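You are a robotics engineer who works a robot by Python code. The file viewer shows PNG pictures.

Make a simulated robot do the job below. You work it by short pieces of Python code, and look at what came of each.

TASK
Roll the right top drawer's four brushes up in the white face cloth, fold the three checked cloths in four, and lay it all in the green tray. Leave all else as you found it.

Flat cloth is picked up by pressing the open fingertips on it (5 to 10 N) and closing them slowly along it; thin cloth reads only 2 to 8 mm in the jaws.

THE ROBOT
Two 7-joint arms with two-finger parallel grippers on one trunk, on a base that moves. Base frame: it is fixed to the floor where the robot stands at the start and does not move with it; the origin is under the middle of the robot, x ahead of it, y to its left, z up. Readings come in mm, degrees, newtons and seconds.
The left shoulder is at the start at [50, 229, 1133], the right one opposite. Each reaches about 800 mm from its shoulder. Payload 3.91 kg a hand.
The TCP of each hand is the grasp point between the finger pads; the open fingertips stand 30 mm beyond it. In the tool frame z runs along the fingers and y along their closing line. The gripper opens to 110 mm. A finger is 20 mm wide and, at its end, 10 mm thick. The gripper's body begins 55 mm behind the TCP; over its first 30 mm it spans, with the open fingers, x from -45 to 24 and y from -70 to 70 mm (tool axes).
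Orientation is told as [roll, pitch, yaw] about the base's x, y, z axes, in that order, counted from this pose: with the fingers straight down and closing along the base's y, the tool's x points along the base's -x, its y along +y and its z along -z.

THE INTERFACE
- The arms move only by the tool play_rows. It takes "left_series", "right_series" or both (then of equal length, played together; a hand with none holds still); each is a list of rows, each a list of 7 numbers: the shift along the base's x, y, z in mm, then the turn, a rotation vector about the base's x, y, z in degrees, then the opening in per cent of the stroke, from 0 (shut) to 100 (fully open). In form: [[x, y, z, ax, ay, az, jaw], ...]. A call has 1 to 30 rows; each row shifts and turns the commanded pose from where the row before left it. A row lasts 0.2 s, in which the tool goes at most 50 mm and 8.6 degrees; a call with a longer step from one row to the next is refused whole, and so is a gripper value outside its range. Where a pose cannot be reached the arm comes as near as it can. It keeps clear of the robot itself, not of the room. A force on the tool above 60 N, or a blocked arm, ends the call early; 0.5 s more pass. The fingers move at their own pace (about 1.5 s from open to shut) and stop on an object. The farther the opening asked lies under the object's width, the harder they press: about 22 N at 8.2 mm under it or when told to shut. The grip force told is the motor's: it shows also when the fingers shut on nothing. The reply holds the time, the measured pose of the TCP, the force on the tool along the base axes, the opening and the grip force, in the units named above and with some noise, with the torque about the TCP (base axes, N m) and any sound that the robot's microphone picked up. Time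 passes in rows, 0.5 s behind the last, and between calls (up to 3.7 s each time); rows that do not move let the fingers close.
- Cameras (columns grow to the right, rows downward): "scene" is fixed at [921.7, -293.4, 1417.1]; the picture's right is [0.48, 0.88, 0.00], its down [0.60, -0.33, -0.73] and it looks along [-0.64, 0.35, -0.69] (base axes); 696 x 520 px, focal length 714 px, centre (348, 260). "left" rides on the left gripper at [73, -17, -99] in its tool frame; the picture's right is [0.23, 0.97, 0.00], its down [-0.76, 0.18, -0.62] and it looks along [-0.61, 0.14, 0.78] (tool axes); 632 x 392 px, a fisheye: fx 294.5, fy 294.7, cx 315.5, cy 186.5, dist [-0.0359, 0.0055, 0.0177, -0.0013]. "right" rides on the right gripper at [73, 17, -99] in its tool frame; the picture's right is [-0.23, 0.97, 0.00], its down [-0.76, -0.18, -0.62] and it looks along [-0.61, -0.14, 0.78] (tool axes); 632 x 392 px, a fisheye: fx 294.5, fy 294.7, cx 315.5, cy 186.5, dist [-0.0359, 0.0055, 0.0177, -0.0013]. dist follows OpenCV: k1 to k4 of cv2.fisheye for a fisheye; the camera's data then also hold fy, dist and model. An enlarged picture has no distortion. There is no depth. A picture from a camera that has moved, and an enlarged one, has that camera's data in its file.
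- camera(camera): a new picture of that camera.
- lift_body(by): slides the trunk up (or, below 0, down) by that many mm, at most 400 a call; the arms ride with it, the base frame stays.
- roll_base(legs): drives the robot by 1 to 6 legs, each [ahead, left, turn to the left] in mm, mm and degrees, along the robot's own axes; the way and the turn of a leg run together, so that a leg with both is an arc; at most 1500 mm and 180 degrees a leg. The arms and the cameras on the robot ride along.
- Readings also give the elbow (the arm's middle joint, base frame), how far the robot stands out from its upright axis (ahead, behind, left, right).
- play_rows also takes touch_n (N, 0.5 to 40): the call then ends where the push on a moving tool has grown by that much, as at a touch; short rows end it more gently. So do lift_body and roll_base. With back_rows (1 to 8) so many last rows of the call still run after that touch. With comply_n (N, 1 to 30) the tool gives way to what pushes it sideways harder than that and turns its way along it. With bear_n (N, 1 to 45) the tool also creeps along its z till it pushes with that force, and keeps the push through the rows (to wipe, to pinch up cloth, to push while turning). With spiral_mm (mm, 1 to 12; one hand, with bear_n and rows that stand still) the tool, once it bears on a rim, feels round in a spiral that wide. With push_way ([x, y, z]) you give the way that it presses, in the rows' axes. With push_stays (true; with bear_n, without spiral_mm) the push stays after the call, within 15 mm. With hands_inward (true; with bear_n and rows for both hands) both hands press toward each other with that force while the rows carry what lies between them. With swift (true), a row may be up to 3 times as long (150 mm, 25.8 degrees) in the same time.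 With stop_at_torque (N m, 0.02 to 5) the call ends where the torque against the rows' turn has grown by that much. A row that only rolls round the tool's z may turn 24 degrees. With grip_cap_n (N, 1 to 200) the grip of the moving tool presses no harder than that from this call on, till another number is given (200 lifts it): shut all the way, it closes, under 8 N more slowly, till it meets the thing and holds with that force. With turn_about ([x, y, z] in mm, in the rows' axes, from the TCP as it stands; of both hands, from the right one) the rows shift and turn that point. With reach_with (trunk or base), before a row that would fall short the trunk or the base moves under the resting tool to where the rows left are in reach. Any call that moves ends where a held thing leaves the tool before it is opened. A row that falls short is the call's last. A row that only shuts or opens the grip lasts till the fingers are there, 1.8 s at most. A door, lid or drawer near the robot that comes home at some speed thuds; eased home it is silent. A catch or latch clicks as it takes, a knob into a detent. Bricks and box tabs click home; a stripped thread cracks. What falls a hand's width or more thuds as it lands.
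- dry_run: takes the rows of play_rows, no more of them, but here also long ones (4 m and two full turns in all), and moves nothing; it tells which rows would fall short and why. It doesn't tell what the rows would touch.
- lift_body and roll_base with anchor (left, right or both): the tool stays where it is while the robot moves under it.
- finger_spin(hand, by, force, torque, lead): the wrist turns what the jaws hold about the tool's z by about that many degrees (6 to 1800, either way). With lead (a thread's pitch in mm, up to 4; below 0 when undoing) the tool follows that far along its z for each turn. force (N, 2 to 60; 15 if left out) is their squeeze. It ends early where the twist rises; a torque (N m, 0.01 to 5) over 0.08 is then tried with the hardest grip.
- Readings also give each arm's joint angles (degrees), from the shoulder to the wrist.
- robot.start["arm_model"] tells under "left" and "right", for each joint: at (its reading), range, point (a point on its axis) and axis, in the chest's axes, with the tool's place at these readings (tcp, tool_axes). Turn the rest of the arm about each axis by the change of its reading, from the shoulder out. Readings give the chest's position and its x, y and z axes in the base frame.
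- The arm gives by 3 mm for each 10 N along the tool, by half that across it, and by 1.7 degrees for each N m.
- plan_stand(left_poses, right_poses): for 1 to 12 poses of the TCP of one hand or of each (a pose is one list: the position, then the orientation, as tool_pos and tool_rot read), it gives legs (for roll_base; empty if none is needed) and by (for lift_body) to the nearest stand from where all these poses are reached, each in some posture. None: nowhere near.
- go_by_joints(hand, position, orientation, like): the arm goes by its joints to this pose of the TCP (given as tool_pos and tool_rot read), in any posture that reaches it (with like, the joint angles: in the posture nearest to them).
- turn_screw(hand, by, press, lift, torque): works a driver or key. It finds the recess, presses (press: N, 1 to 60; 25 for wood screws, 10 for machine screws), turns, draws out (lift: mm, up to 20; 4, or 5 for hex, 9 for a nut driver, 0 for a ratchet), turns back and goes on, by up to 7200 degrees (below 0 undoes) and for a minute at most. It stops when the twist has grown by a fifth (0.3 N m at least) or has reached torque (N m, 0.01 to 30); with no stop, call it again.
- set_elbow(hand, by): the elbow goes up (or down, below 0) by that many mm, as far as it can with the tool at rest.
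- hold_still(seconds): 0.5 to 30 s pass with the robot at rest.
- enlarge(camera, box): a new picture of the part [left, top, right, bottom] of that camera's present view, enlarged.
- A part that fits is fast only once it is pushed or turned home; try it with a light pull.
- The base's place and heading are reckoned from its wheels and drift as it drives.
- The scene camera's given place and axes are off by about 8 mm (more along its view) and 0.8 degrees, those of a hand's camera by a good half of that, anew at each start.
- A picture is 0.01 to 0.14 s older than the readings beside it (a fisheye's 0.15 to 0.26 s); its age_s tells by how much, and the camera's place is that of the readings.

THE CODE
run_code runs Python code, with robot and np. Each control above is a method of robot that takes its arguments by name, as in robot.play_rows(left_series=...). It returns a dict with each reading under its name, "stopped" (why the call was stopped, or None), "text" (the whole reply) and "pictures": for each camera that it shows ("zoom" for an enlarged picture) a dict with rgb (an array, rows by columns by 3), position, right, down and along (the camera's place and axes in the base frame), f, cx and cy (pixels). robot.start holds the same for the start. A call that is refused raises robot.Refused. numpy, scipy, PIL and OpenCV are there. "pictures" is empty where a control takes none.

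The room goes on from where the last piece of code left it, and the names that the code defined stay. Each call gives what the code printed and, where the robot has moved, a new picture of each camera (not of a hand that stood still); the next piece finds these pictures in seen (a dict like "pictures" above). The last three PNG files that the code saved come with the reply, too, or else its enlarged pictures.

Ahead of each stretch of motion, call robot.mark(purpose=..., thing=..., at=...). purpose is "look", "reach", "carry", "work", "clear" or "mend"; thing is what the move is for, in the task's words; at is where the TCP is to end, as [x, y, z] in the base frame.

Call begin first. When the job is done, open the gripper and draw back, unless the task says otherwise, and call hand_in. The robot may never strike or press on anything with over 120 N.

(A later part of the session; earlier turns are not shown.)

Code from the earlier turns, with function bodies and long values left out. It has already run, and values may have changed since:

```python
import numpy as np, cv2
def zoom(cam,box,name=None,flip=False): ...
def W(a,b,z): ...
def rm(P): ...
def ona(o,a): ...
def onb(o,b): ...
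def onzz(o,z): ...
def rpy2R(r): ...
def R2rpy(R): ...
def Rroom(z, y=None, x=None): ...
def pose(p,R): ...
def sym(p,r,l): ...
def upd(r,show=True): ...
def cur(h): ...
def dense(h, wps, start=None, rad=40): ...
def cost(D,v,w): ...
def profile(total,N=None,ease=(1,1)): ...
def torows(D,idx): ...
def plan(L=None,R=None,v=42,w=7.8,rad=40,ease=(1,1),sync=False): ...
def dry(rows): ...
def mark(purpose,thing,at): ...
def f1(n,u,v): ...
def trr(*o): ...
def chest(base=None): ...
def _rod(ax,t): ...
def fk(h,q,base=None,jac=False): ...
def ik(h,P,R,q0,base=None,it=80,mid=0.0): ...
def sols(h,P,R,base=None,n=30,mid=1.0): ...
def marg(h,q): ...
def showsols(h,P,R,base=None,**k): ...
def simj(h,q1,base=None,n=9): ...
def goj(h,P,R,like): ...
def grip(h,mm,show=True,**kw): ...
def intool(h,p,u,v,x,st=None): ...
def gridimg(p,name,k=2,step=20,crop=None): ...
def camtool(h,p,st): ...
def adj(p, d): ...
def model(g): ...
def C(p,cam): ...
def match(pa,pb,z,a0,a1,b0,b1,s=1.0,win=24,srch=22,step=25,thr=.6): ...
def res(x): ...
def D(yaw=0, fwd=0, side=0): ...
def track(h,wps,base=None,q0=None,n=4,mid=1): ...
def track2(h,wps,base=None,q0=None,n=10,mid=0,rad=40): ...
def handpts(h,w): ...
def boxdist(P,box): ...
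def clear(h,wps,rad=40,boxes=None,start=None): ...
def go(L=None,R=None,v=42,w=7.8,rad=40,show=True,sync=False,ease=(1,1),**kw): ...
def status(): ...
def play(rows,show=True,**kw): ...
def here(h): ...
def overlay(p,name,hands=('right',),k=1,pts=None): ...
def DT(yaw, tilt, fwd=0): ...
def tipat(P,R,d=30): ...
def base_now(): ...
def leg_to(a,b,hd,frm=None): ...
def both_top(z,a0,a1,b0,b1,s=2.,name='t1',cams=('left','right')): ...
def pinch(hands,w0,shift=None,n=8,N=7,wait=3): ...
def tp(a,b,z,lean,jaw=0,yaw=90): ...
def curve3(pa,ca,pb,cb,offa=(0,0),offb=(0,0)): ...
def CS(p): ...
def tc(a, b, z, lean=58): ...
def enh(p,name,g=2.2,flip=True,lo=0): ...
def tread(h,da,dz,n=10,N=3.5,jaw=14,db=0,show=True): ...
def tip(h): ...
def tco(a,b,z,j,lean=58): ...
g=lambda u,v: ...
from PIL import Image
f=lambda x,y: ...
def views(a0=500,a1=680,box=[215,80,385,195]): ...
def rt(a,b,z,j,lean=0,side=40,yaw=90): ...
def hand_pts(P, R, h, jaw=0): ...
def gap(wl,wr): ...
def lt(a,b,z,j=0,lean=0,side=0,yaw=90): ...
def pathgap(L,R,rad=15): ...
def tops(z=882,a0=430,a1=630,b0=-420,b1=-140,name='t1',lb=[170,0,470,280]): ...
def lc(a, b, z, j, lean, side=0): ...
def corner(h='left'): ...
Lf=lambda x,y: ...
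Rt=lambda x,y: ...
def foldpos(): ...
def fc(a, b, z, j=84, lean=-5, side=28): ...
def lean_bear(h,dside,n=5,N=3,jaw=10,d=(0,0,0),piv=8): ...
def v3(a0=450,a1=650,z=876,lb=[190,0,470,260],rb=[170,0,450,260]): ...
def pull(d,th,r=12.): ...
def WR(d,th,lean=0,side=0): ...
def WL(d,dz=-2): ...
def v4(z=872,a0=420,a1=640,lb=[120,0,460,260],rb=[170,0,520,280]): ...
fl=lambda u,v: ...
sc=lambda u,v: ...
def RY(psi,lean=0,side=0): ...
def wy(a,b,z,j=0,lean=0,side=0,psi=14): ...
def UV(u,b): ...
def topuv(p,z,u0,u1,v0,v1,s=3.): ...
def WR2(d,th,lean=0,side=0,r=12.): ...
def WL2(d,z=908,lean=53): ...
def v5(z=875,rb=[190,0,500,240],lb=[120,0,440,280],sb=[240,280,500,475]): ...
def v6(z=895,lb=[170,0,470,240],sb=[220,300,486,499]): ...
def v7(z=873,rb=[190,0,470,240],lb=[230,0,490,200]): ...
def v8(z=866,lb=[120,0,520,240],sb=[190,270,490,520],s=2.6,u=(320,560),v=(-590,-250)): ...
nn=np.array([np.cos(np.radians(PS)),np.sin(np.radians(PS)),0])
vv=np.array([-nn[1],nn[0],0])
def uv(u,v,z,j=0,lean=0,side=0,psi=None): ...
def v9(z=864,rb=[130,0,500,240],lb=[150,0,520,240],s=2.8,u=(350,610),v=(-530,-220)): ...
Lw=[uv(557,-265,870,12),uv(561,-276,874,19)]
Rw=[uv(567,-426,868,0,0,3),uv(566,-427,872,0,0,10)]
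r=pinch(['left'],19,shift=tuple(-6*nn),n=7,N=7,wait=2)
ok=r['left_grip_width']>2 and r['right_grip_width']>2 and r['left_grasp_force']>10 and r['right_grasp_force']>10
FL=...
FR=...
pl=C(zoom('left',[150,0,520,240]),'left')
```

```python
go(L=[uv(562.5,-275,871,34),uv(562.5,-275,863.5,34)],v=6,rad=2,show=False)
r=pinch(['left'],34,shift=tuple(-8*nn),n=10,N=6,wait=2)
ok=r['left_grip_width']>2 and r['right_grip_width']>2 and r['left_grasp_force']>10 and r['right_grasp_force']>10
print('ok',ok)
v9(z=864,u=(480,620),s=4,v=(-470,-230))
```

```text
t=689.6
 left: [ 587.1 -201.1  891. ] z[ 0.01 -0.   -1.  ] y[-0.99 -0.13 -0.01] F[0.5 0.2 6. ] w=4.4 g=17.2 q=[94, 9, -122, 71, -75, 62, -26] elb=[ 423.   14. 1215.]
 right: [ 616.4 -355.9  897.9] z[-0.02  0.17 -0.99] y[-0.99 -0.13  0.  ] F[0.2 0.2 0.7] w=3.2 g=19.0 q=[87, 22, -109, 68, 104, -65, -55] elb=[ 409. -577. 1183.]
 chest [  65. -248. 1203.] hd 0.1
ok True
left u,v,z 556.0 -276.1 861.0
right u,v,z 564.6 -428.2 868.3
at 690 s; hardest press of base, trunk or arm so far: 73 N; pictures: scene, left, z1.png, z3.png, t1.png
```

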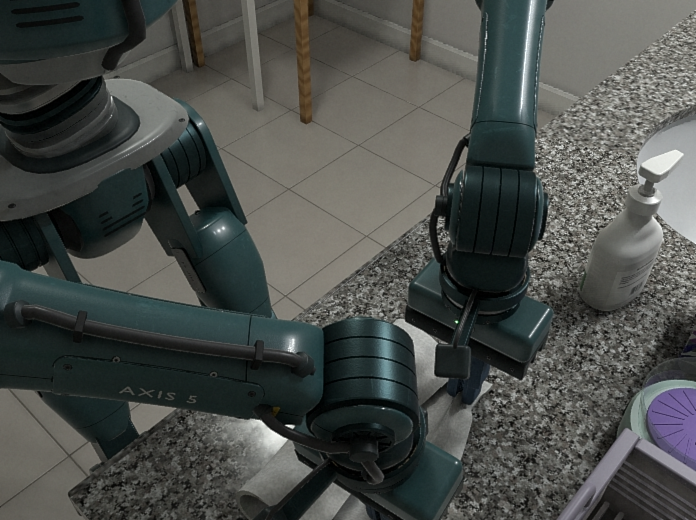

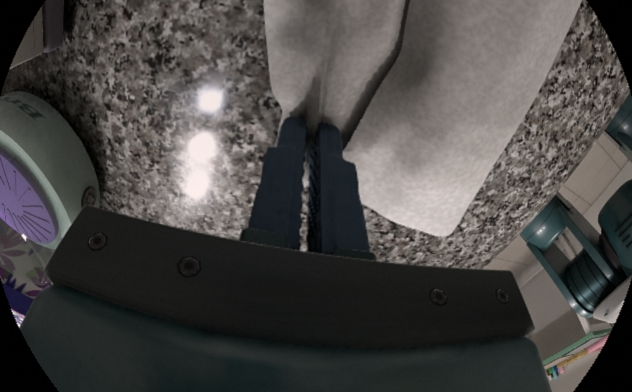

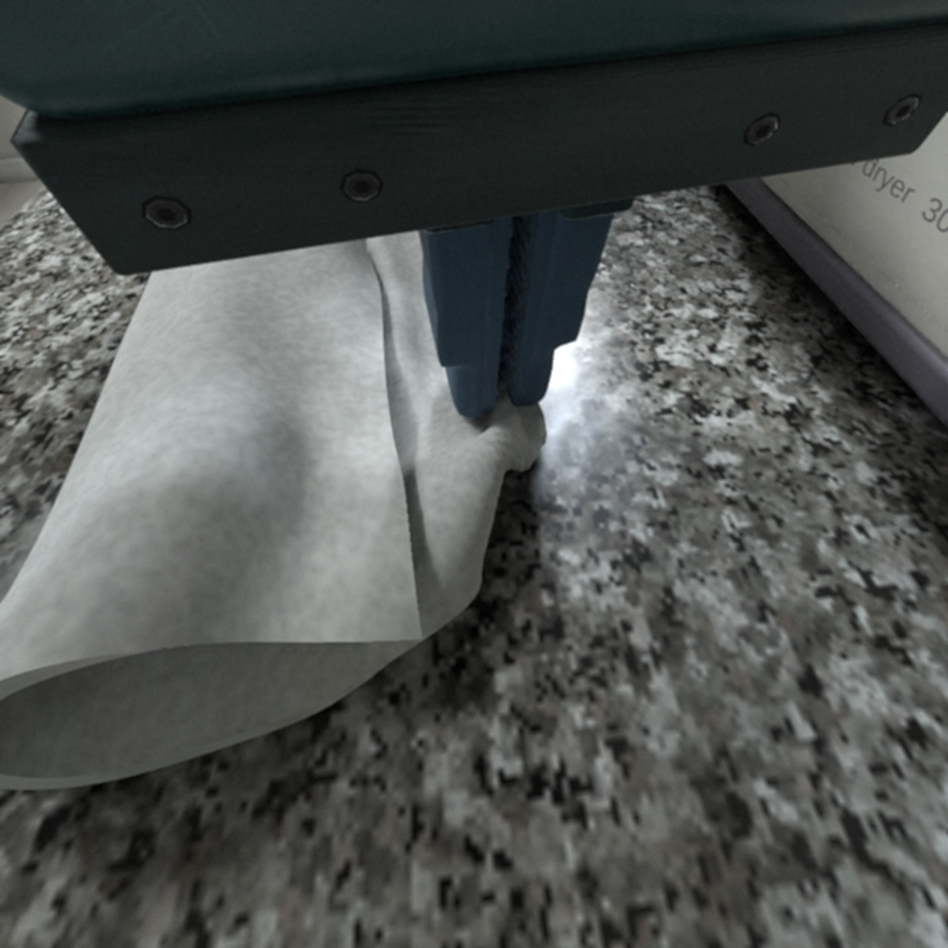

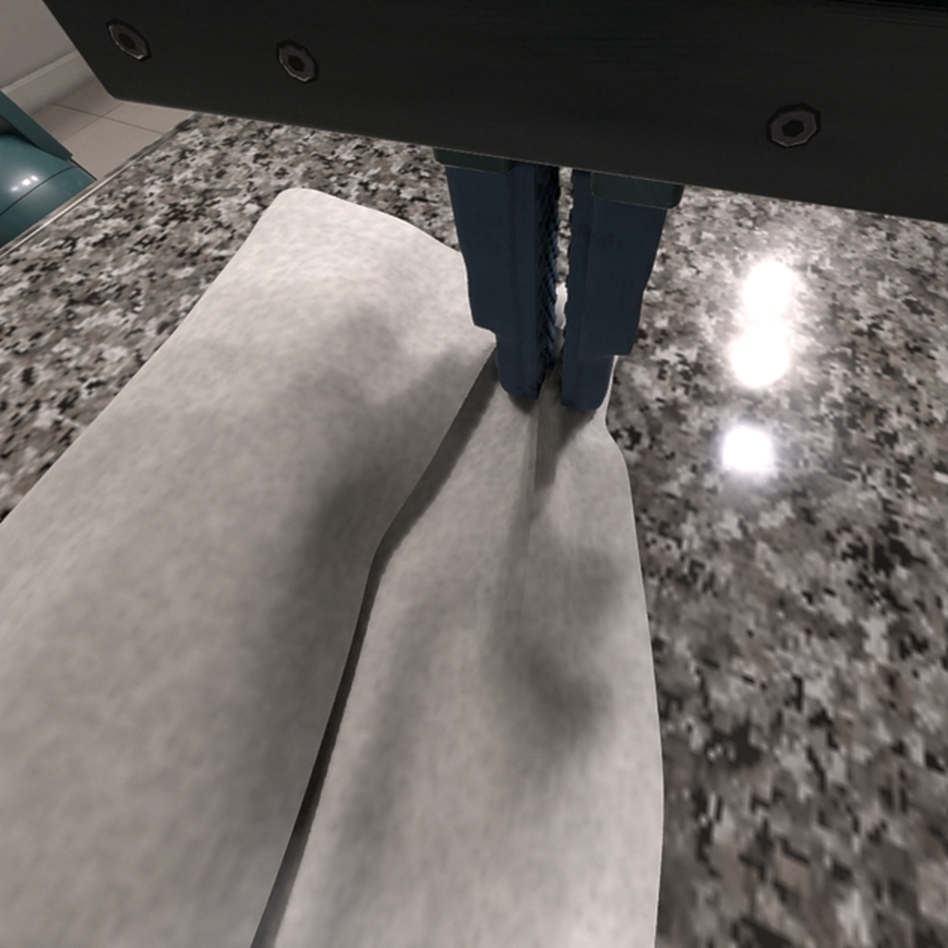

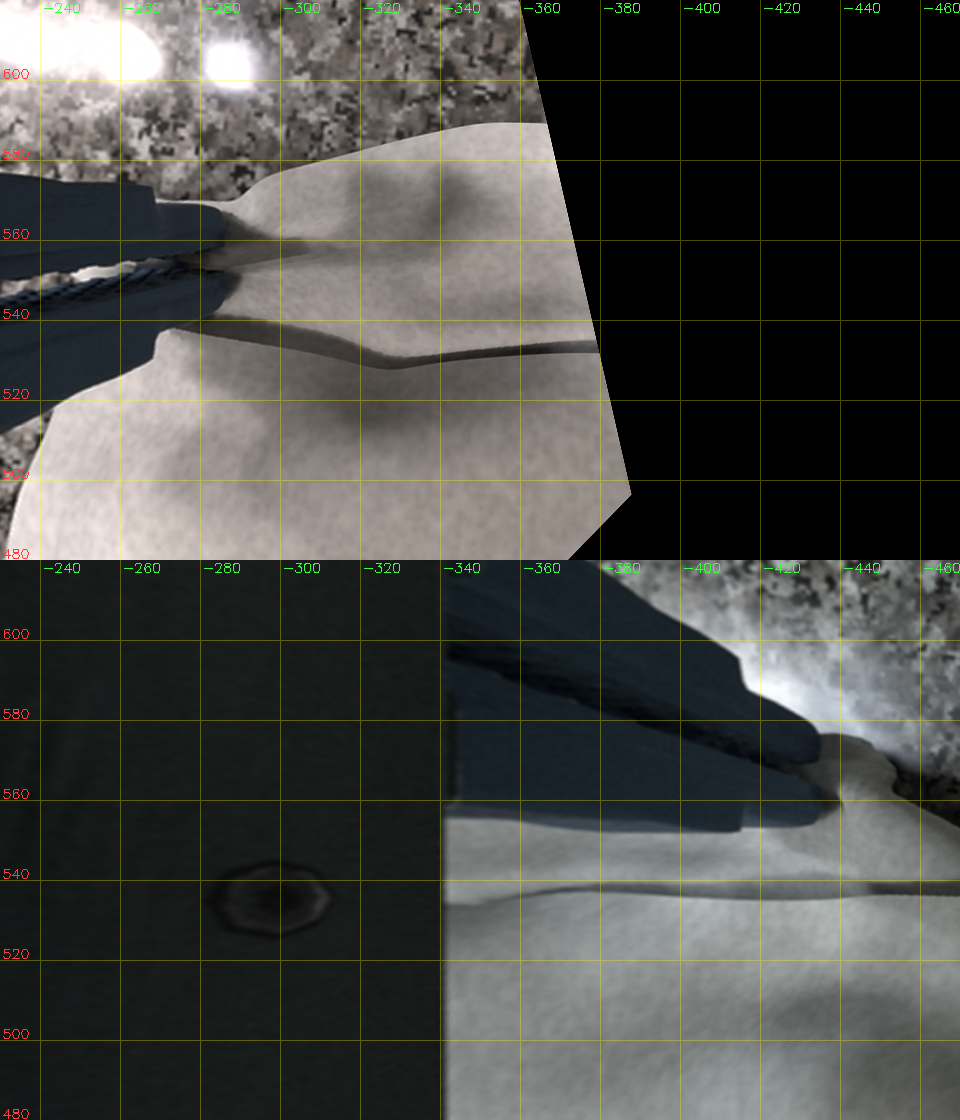

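```python
FL=[uv(554,-276,880,0,2,-3),uv(544,-275,899,0,6,-5),uv(515,-274,915,0,14,-5),uv(480,-274,910,0,25,-5),uv(456,-274,899,0,33,-5),uv(448,-274,895,0,35,-5)]
FR=[uv(563,-429,885,0,2,10),uv(554,-429,905,0,6,10),uv(519,-430,923,0,14,10),uv(479,-430,918,0,25,10),uv(450,-430,907,0,33,10),uv(441,-430,903,0,35,10)]
print(min(pathgap(FL,FR,20)))
mark('work','white face cloth',FL[-1][0])
go(L=FL,R=FR,v=14,rad=20,sync=True)
v9(z=885,u=(390,580),s=3)
enh(zoom('scene',[220,300,486,499],'z2'),'z2',1.3,False)
```

```text
27.3
t=693.1
 left: [ 461.4 -212.9  917. ] z[ 0.57  0.   -0.82] y[-0.81 -0.15 -0.56] F[-0.8 -2.6  0.1] w=4.2 g=16.9 q=[104, 8, -130, 121, -133, 69, 48] elb=[ 417.    9. 1265.]
 right: [ 476.8 -374.5  926.4] z[ 0.54  0.22 -0.81] y[-0.83 -0.01 -0.56] F[ 0.3  2.3 -0.4] w=3.1 g=18.4 q=[90, 47, -118, 130, 33, -59, 10] elb=[ 339. -693. 1193.]
 chest [  65. -248. 1203.] hd 0.1
left u,v,z 446.5 -273.5 892.3
right u,v,z 440.7 -429.2 902.1
at 693 s; hardest press of base, trunk or arm so far: 73 N; pictures: scene, right, left, z3.png, t1.png, z2.png
```

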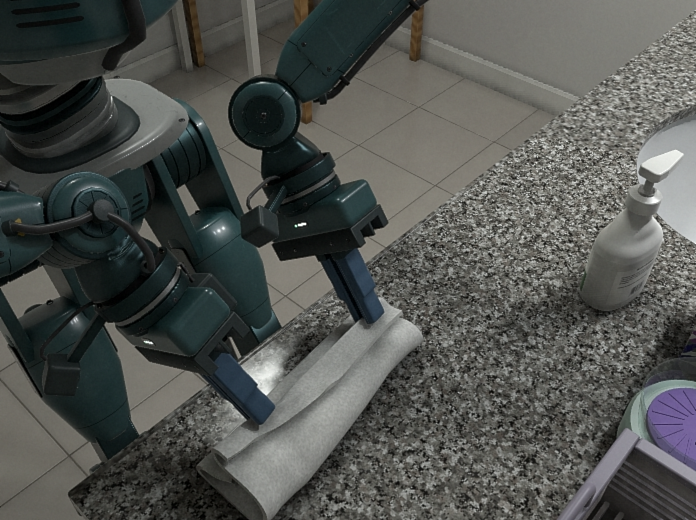

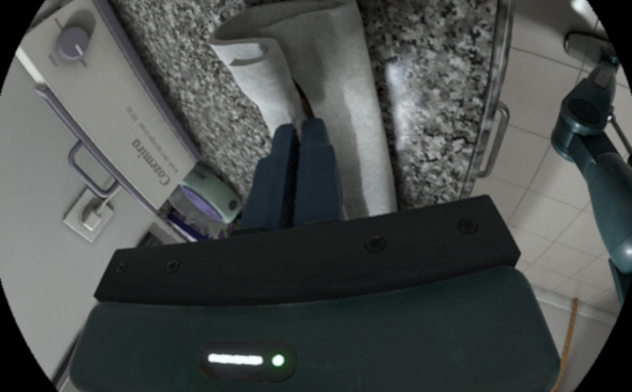

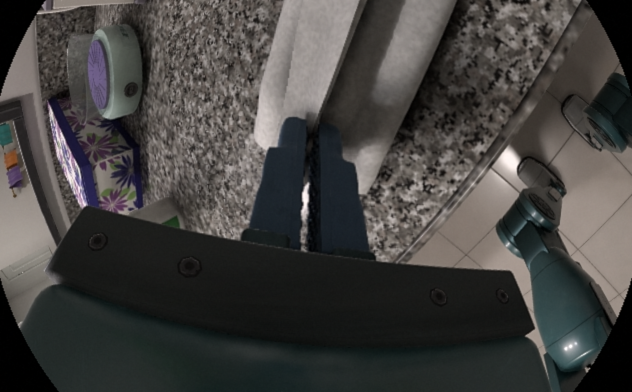

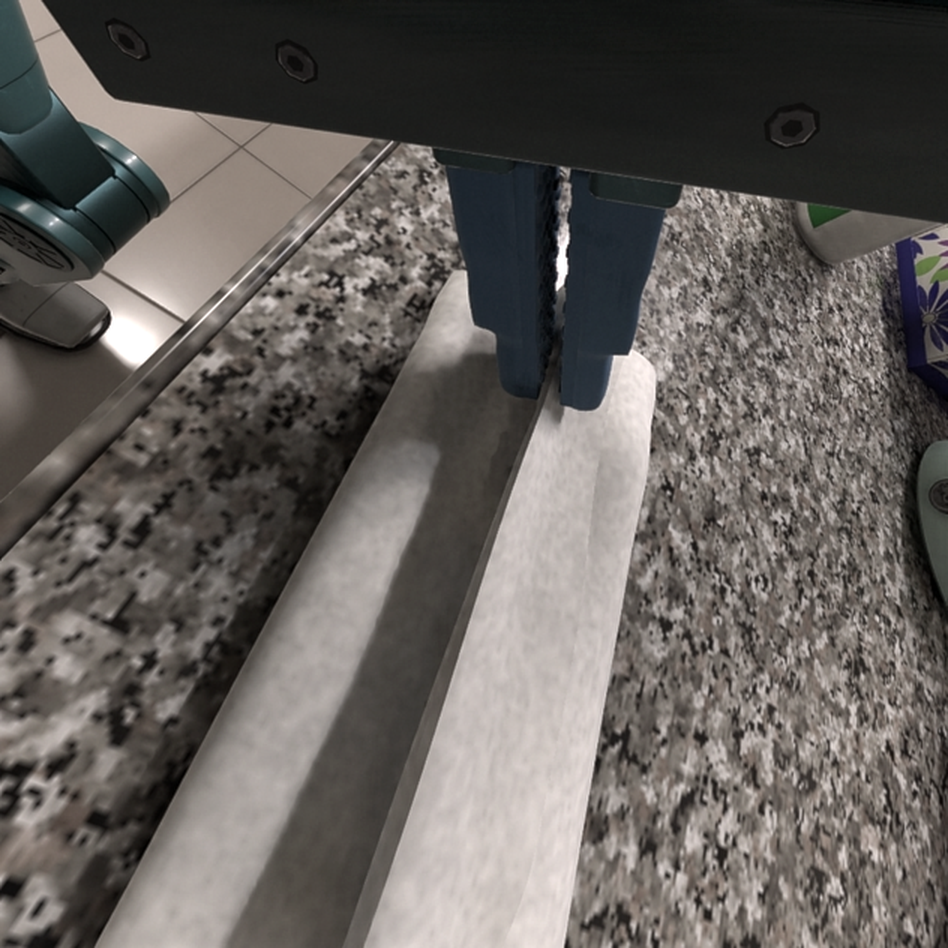

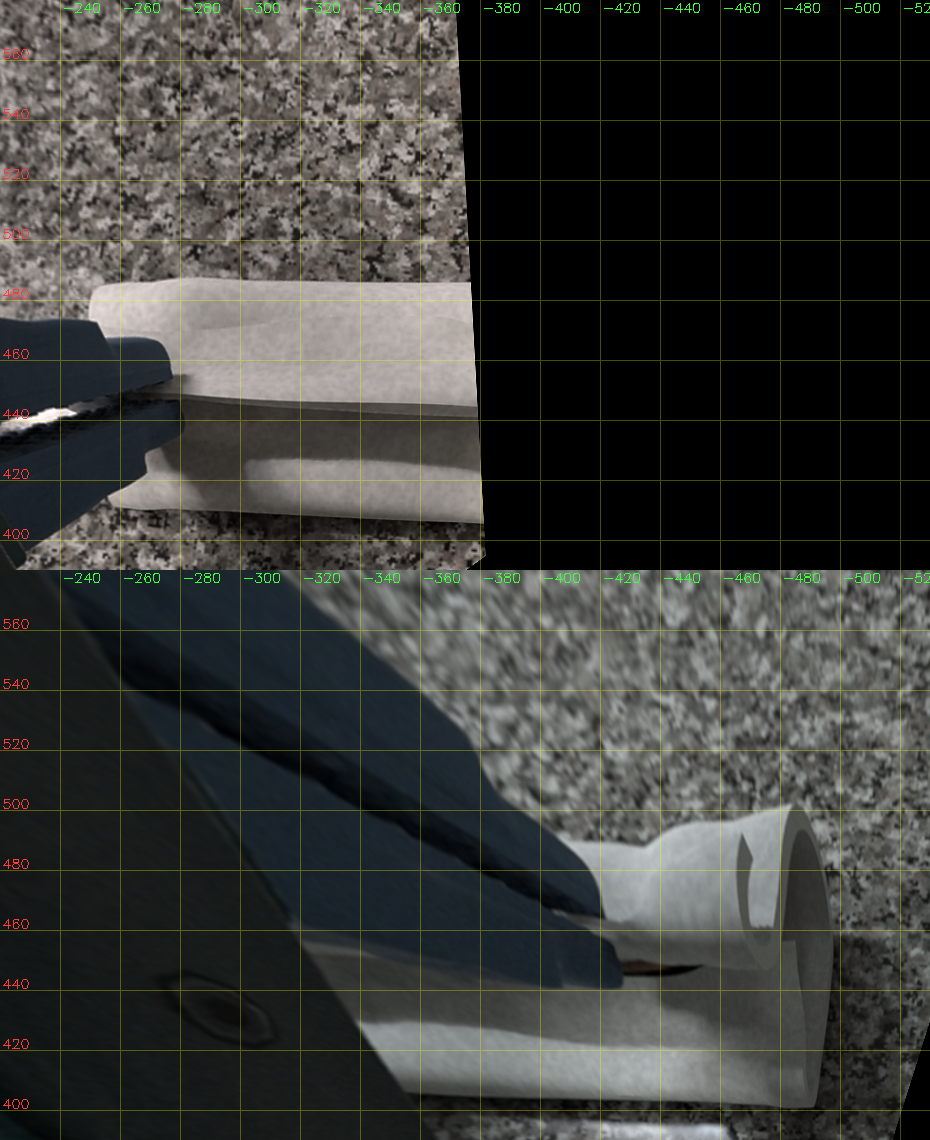

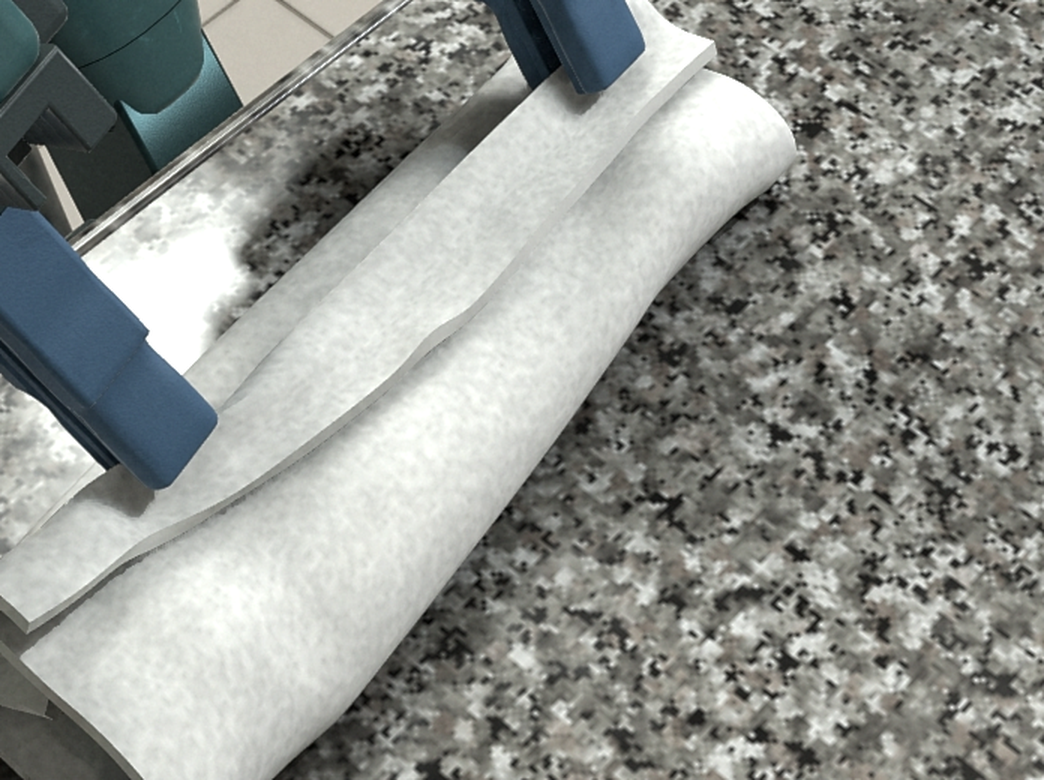

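```python
enh(zoom('right',[200,0,400,200],'z1'),'z1',1.5,True)
enh(zoom('left',[250,0,450,200],'z3'),'z3',1.7,True)
enh(zoom('scene',[180,420,314,520],'z2'),'z2',1.4,False)
```

```text
at 693 s; hardest press of base, trunk or arm so far: 73 N; pictures: z1.png, z3.png, z2.png
```

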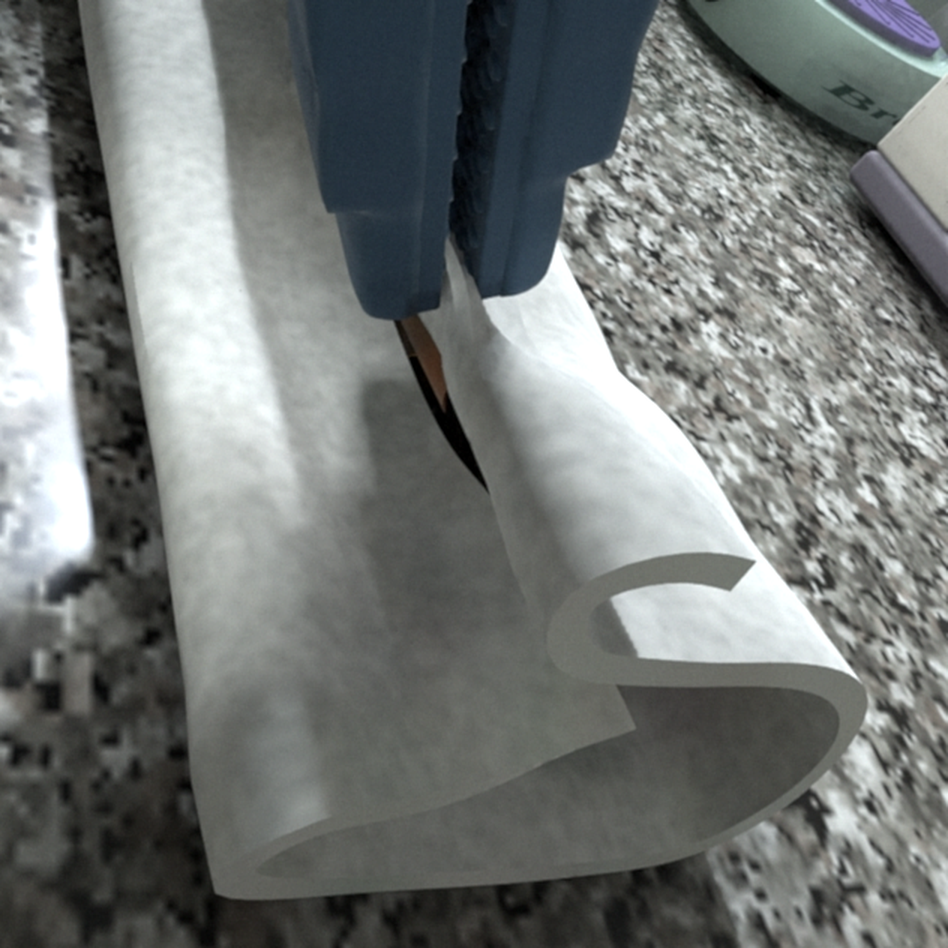

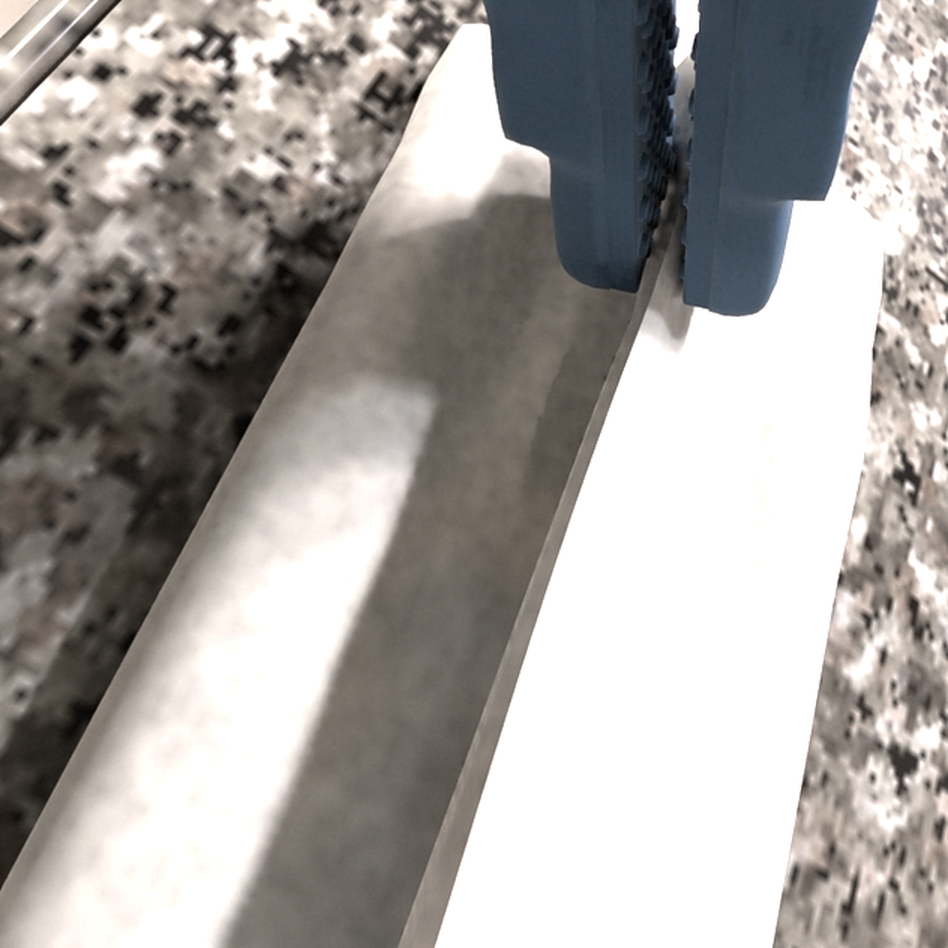

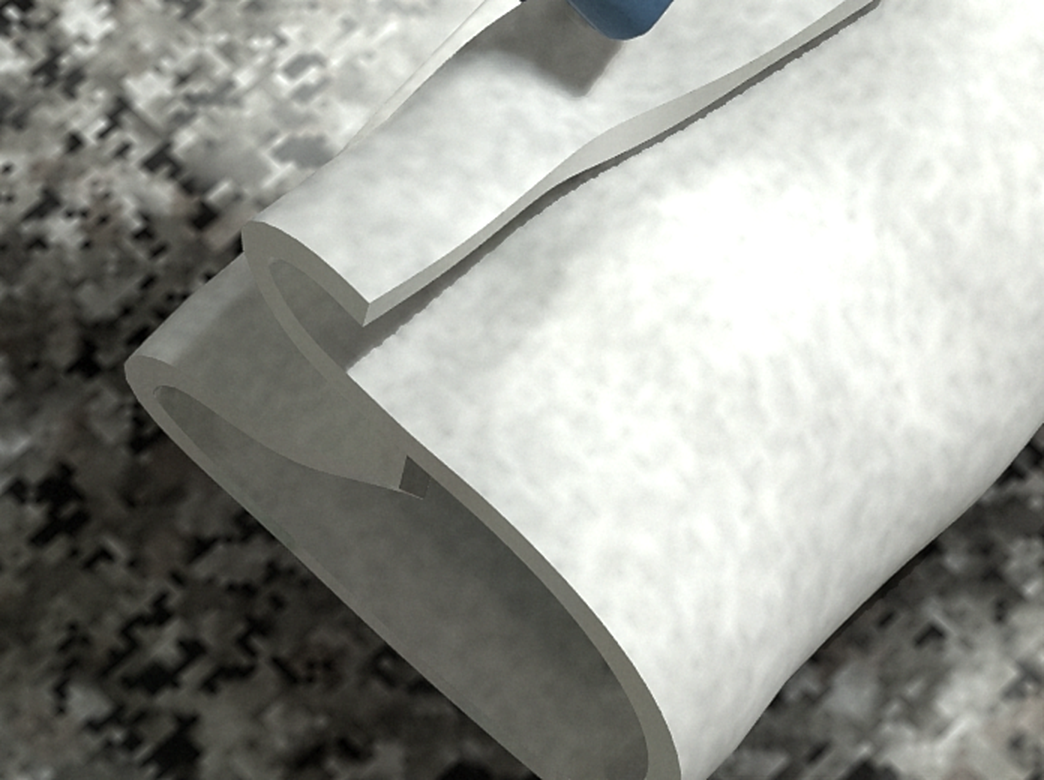

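```python
ps=CS(zoom('scene',[170,270,500,520]))
Image.fromarray(np.vstack([topuv(ps,870,380,540,-520,-230,3.4),topuv(ps,895,380,540,-520,-230,3.4)])).save('t1.png')
```

```text
at 693 s; hardest press of base, trunk or arm so far: 73 N; pictures: t1.png
```

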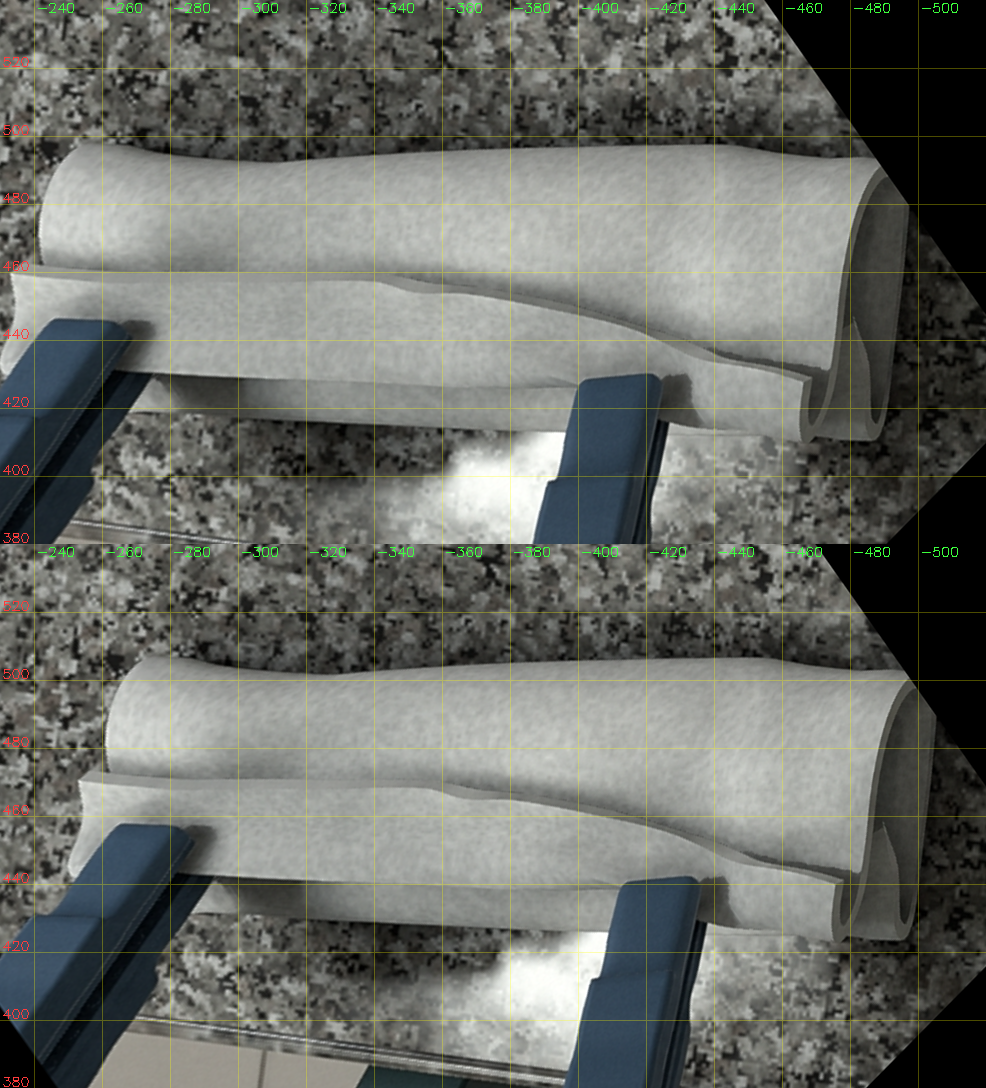

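```python
FL=[uv(459,-275,911,0,28,-5),uv(492,-276,924,0,16,-5),uv(533,-276,907,0,5,-3),uv(560,-276,890,0,0,0),uv(577,-276,882,0,0,0),uv(576,-276,867,0,0,0)]
FR=[uv(456,-429,916,0,28,10),uv(492,-429,927,0,16,10),uv(533,-429,910,0,5,10),uv(556,-429,895,0,0,10),uv(570,-429,888,0,0,10),uv(567,-429,870,0,0,10)]
print(min(pathgap(FL,FR,12)))
mark('mend','white face cloth',FL[-1][0])
go(L=FL,R=FR,v=14,rad=12,sync=True,show=False)
play({'left_series':[[0,0,0,0,0,0,26/1.1]],'right_series':[[0,0,0,0,0,0,22/1.1]]},show=False)
Lw=[uv(574,-272,900,22,0,0),uv(520,-256,905,6,0,0)]
Rw=[uv(565,-436,905,20,0,8),uv(510,-480,910,6,0,0)]
print(min(pathgap(Lw,Rw,12)))
go(L=Lw,R=Rw,v=28,rad=15,sync=True)
v9(z=870,u=(400,630),s=2.8)
```

```text
28.2
28.9
t=699.5
 left: [ 548.5 -186.1  935. ] z[ 0. -0. -1.] y[-0.99 -0.13 -0.  ] F[-0.8  0.4  0.1] w=7.3 g=0.0 q=[101, 16, -121, 87, -76, 64, -18] elb=[ 414.   51. 1254.]
 right: [ 567.9 -408.6  939.6] z[-0. -0. -1.] y[-0.99 -0.13  0.  ] F[ 0.3 -0.2  0.4] w=5.4 g=0.1 q=[99, 32, -116, 89, 98, -69, -44] elb=[ 387. -624. 1236.]
 chest [  65. -248. 1204.] hd 0.1
left u,v,z 519.5 -256.2 905.0
right u,v,z 509.7 -479.2 909.6
at 700 s; hardest press of base, trunk or arm so far: 73 N; pictures: scene, right, left, z1.png, z3.png, t1.png
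```

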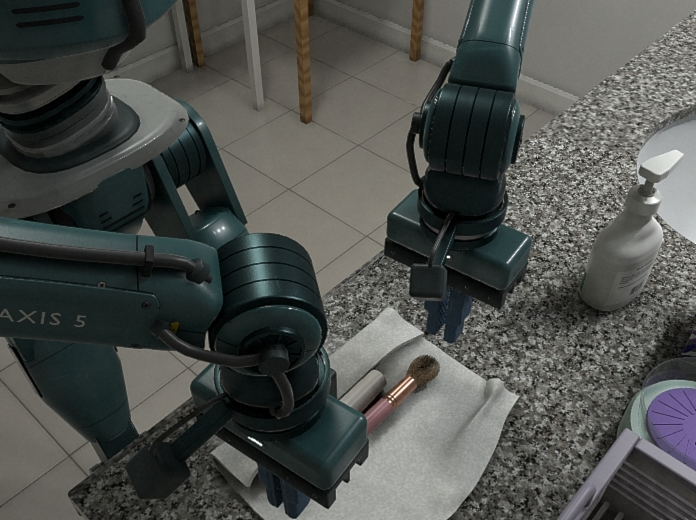

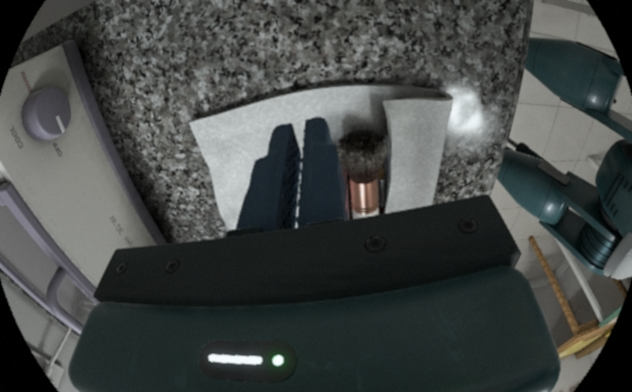

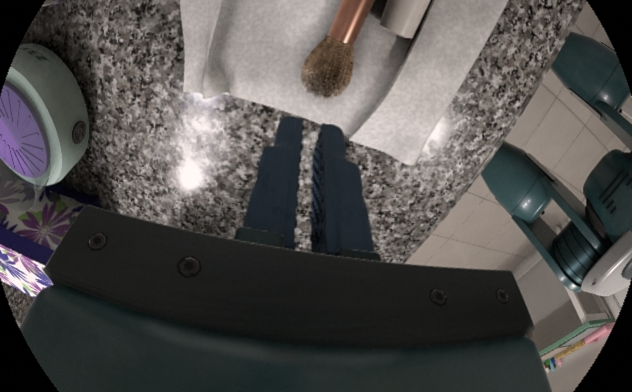

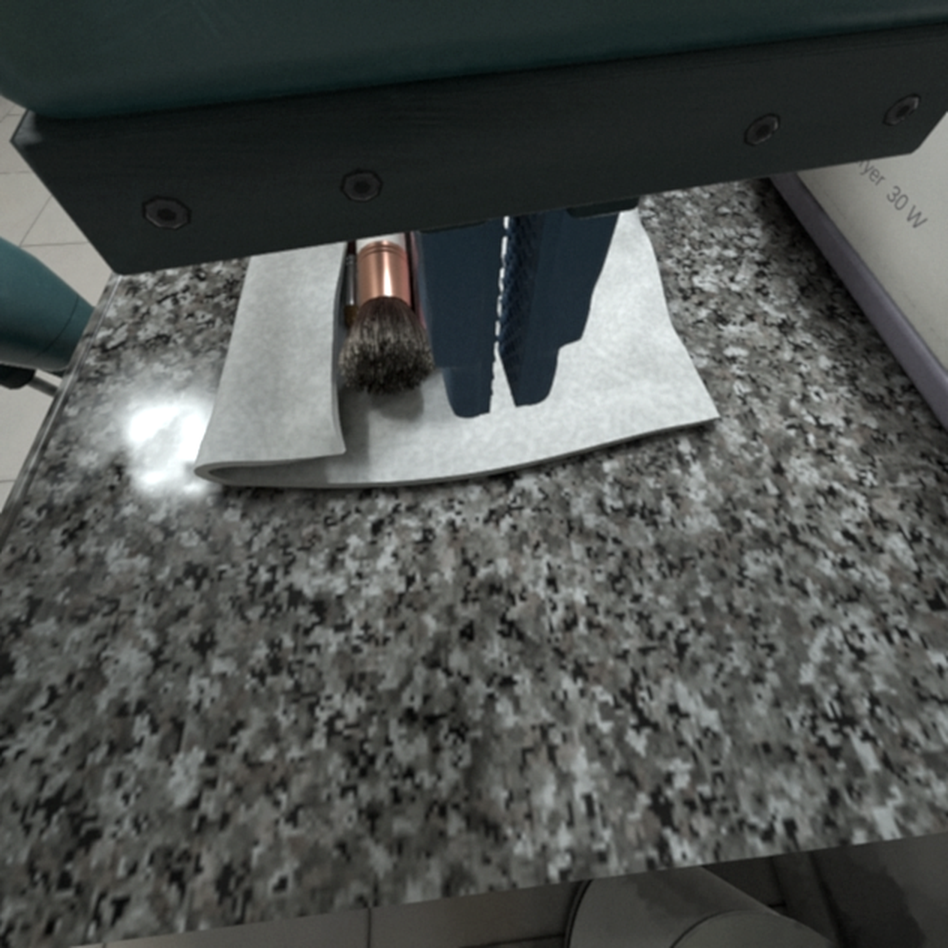

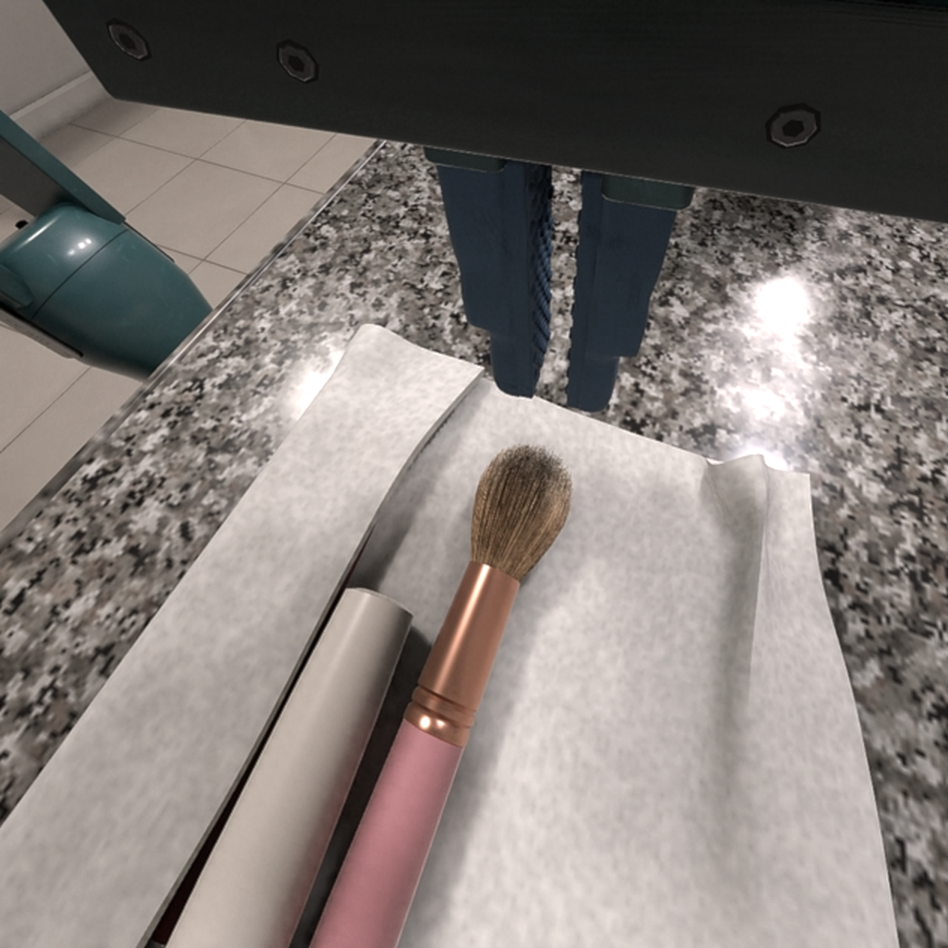

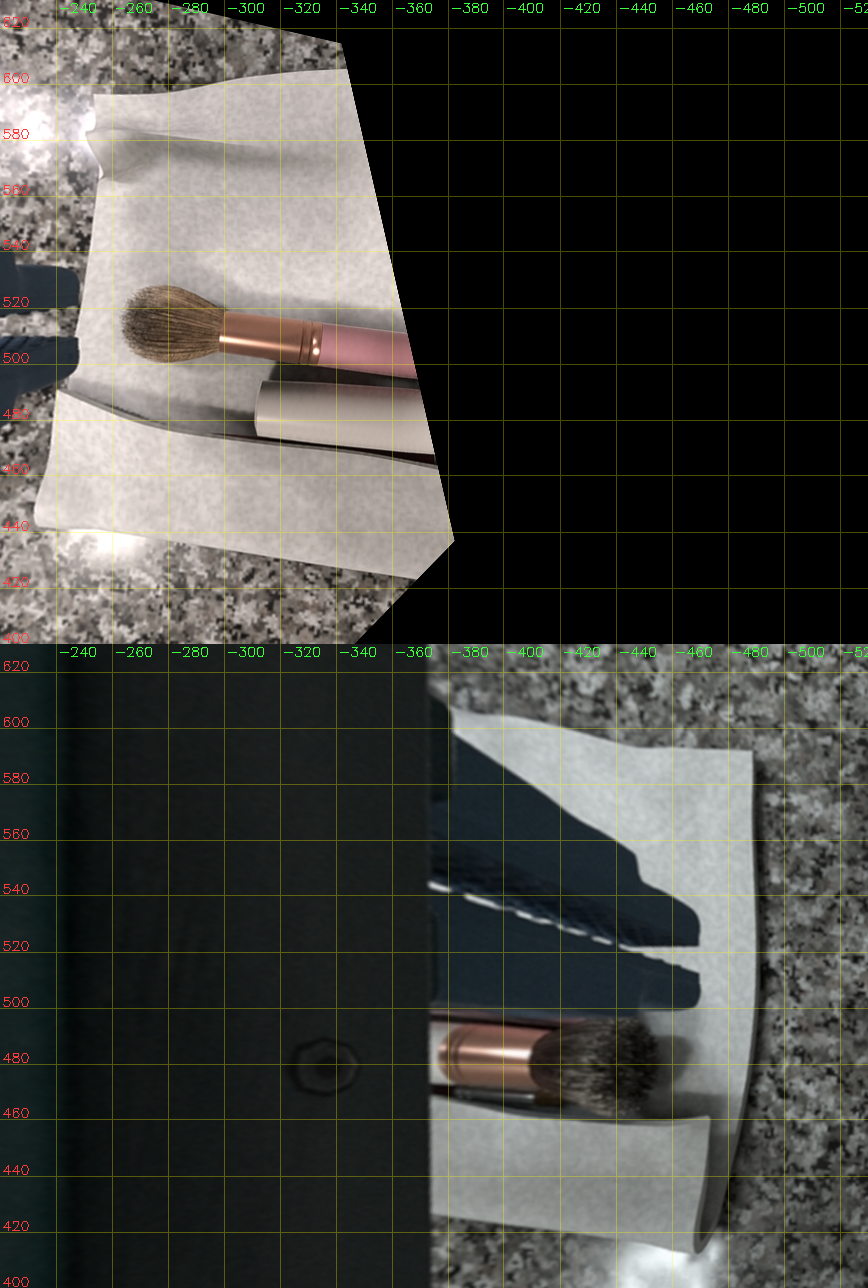

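```python
enh(zoom('scene',[350,290,470,380],'z2'),'z2',1.3,False)
enh(zoom('left',[300,90,430,220],'z3'),'z3',1.1,True)
enh(zoom('right',[340,50,480,190],'z1'),'z1',1.15,True)
```

```text
at 700 s; hardest press of base, trunk or arm so far: 73 N; pictures: z2.png, z3.png, z1.png
```

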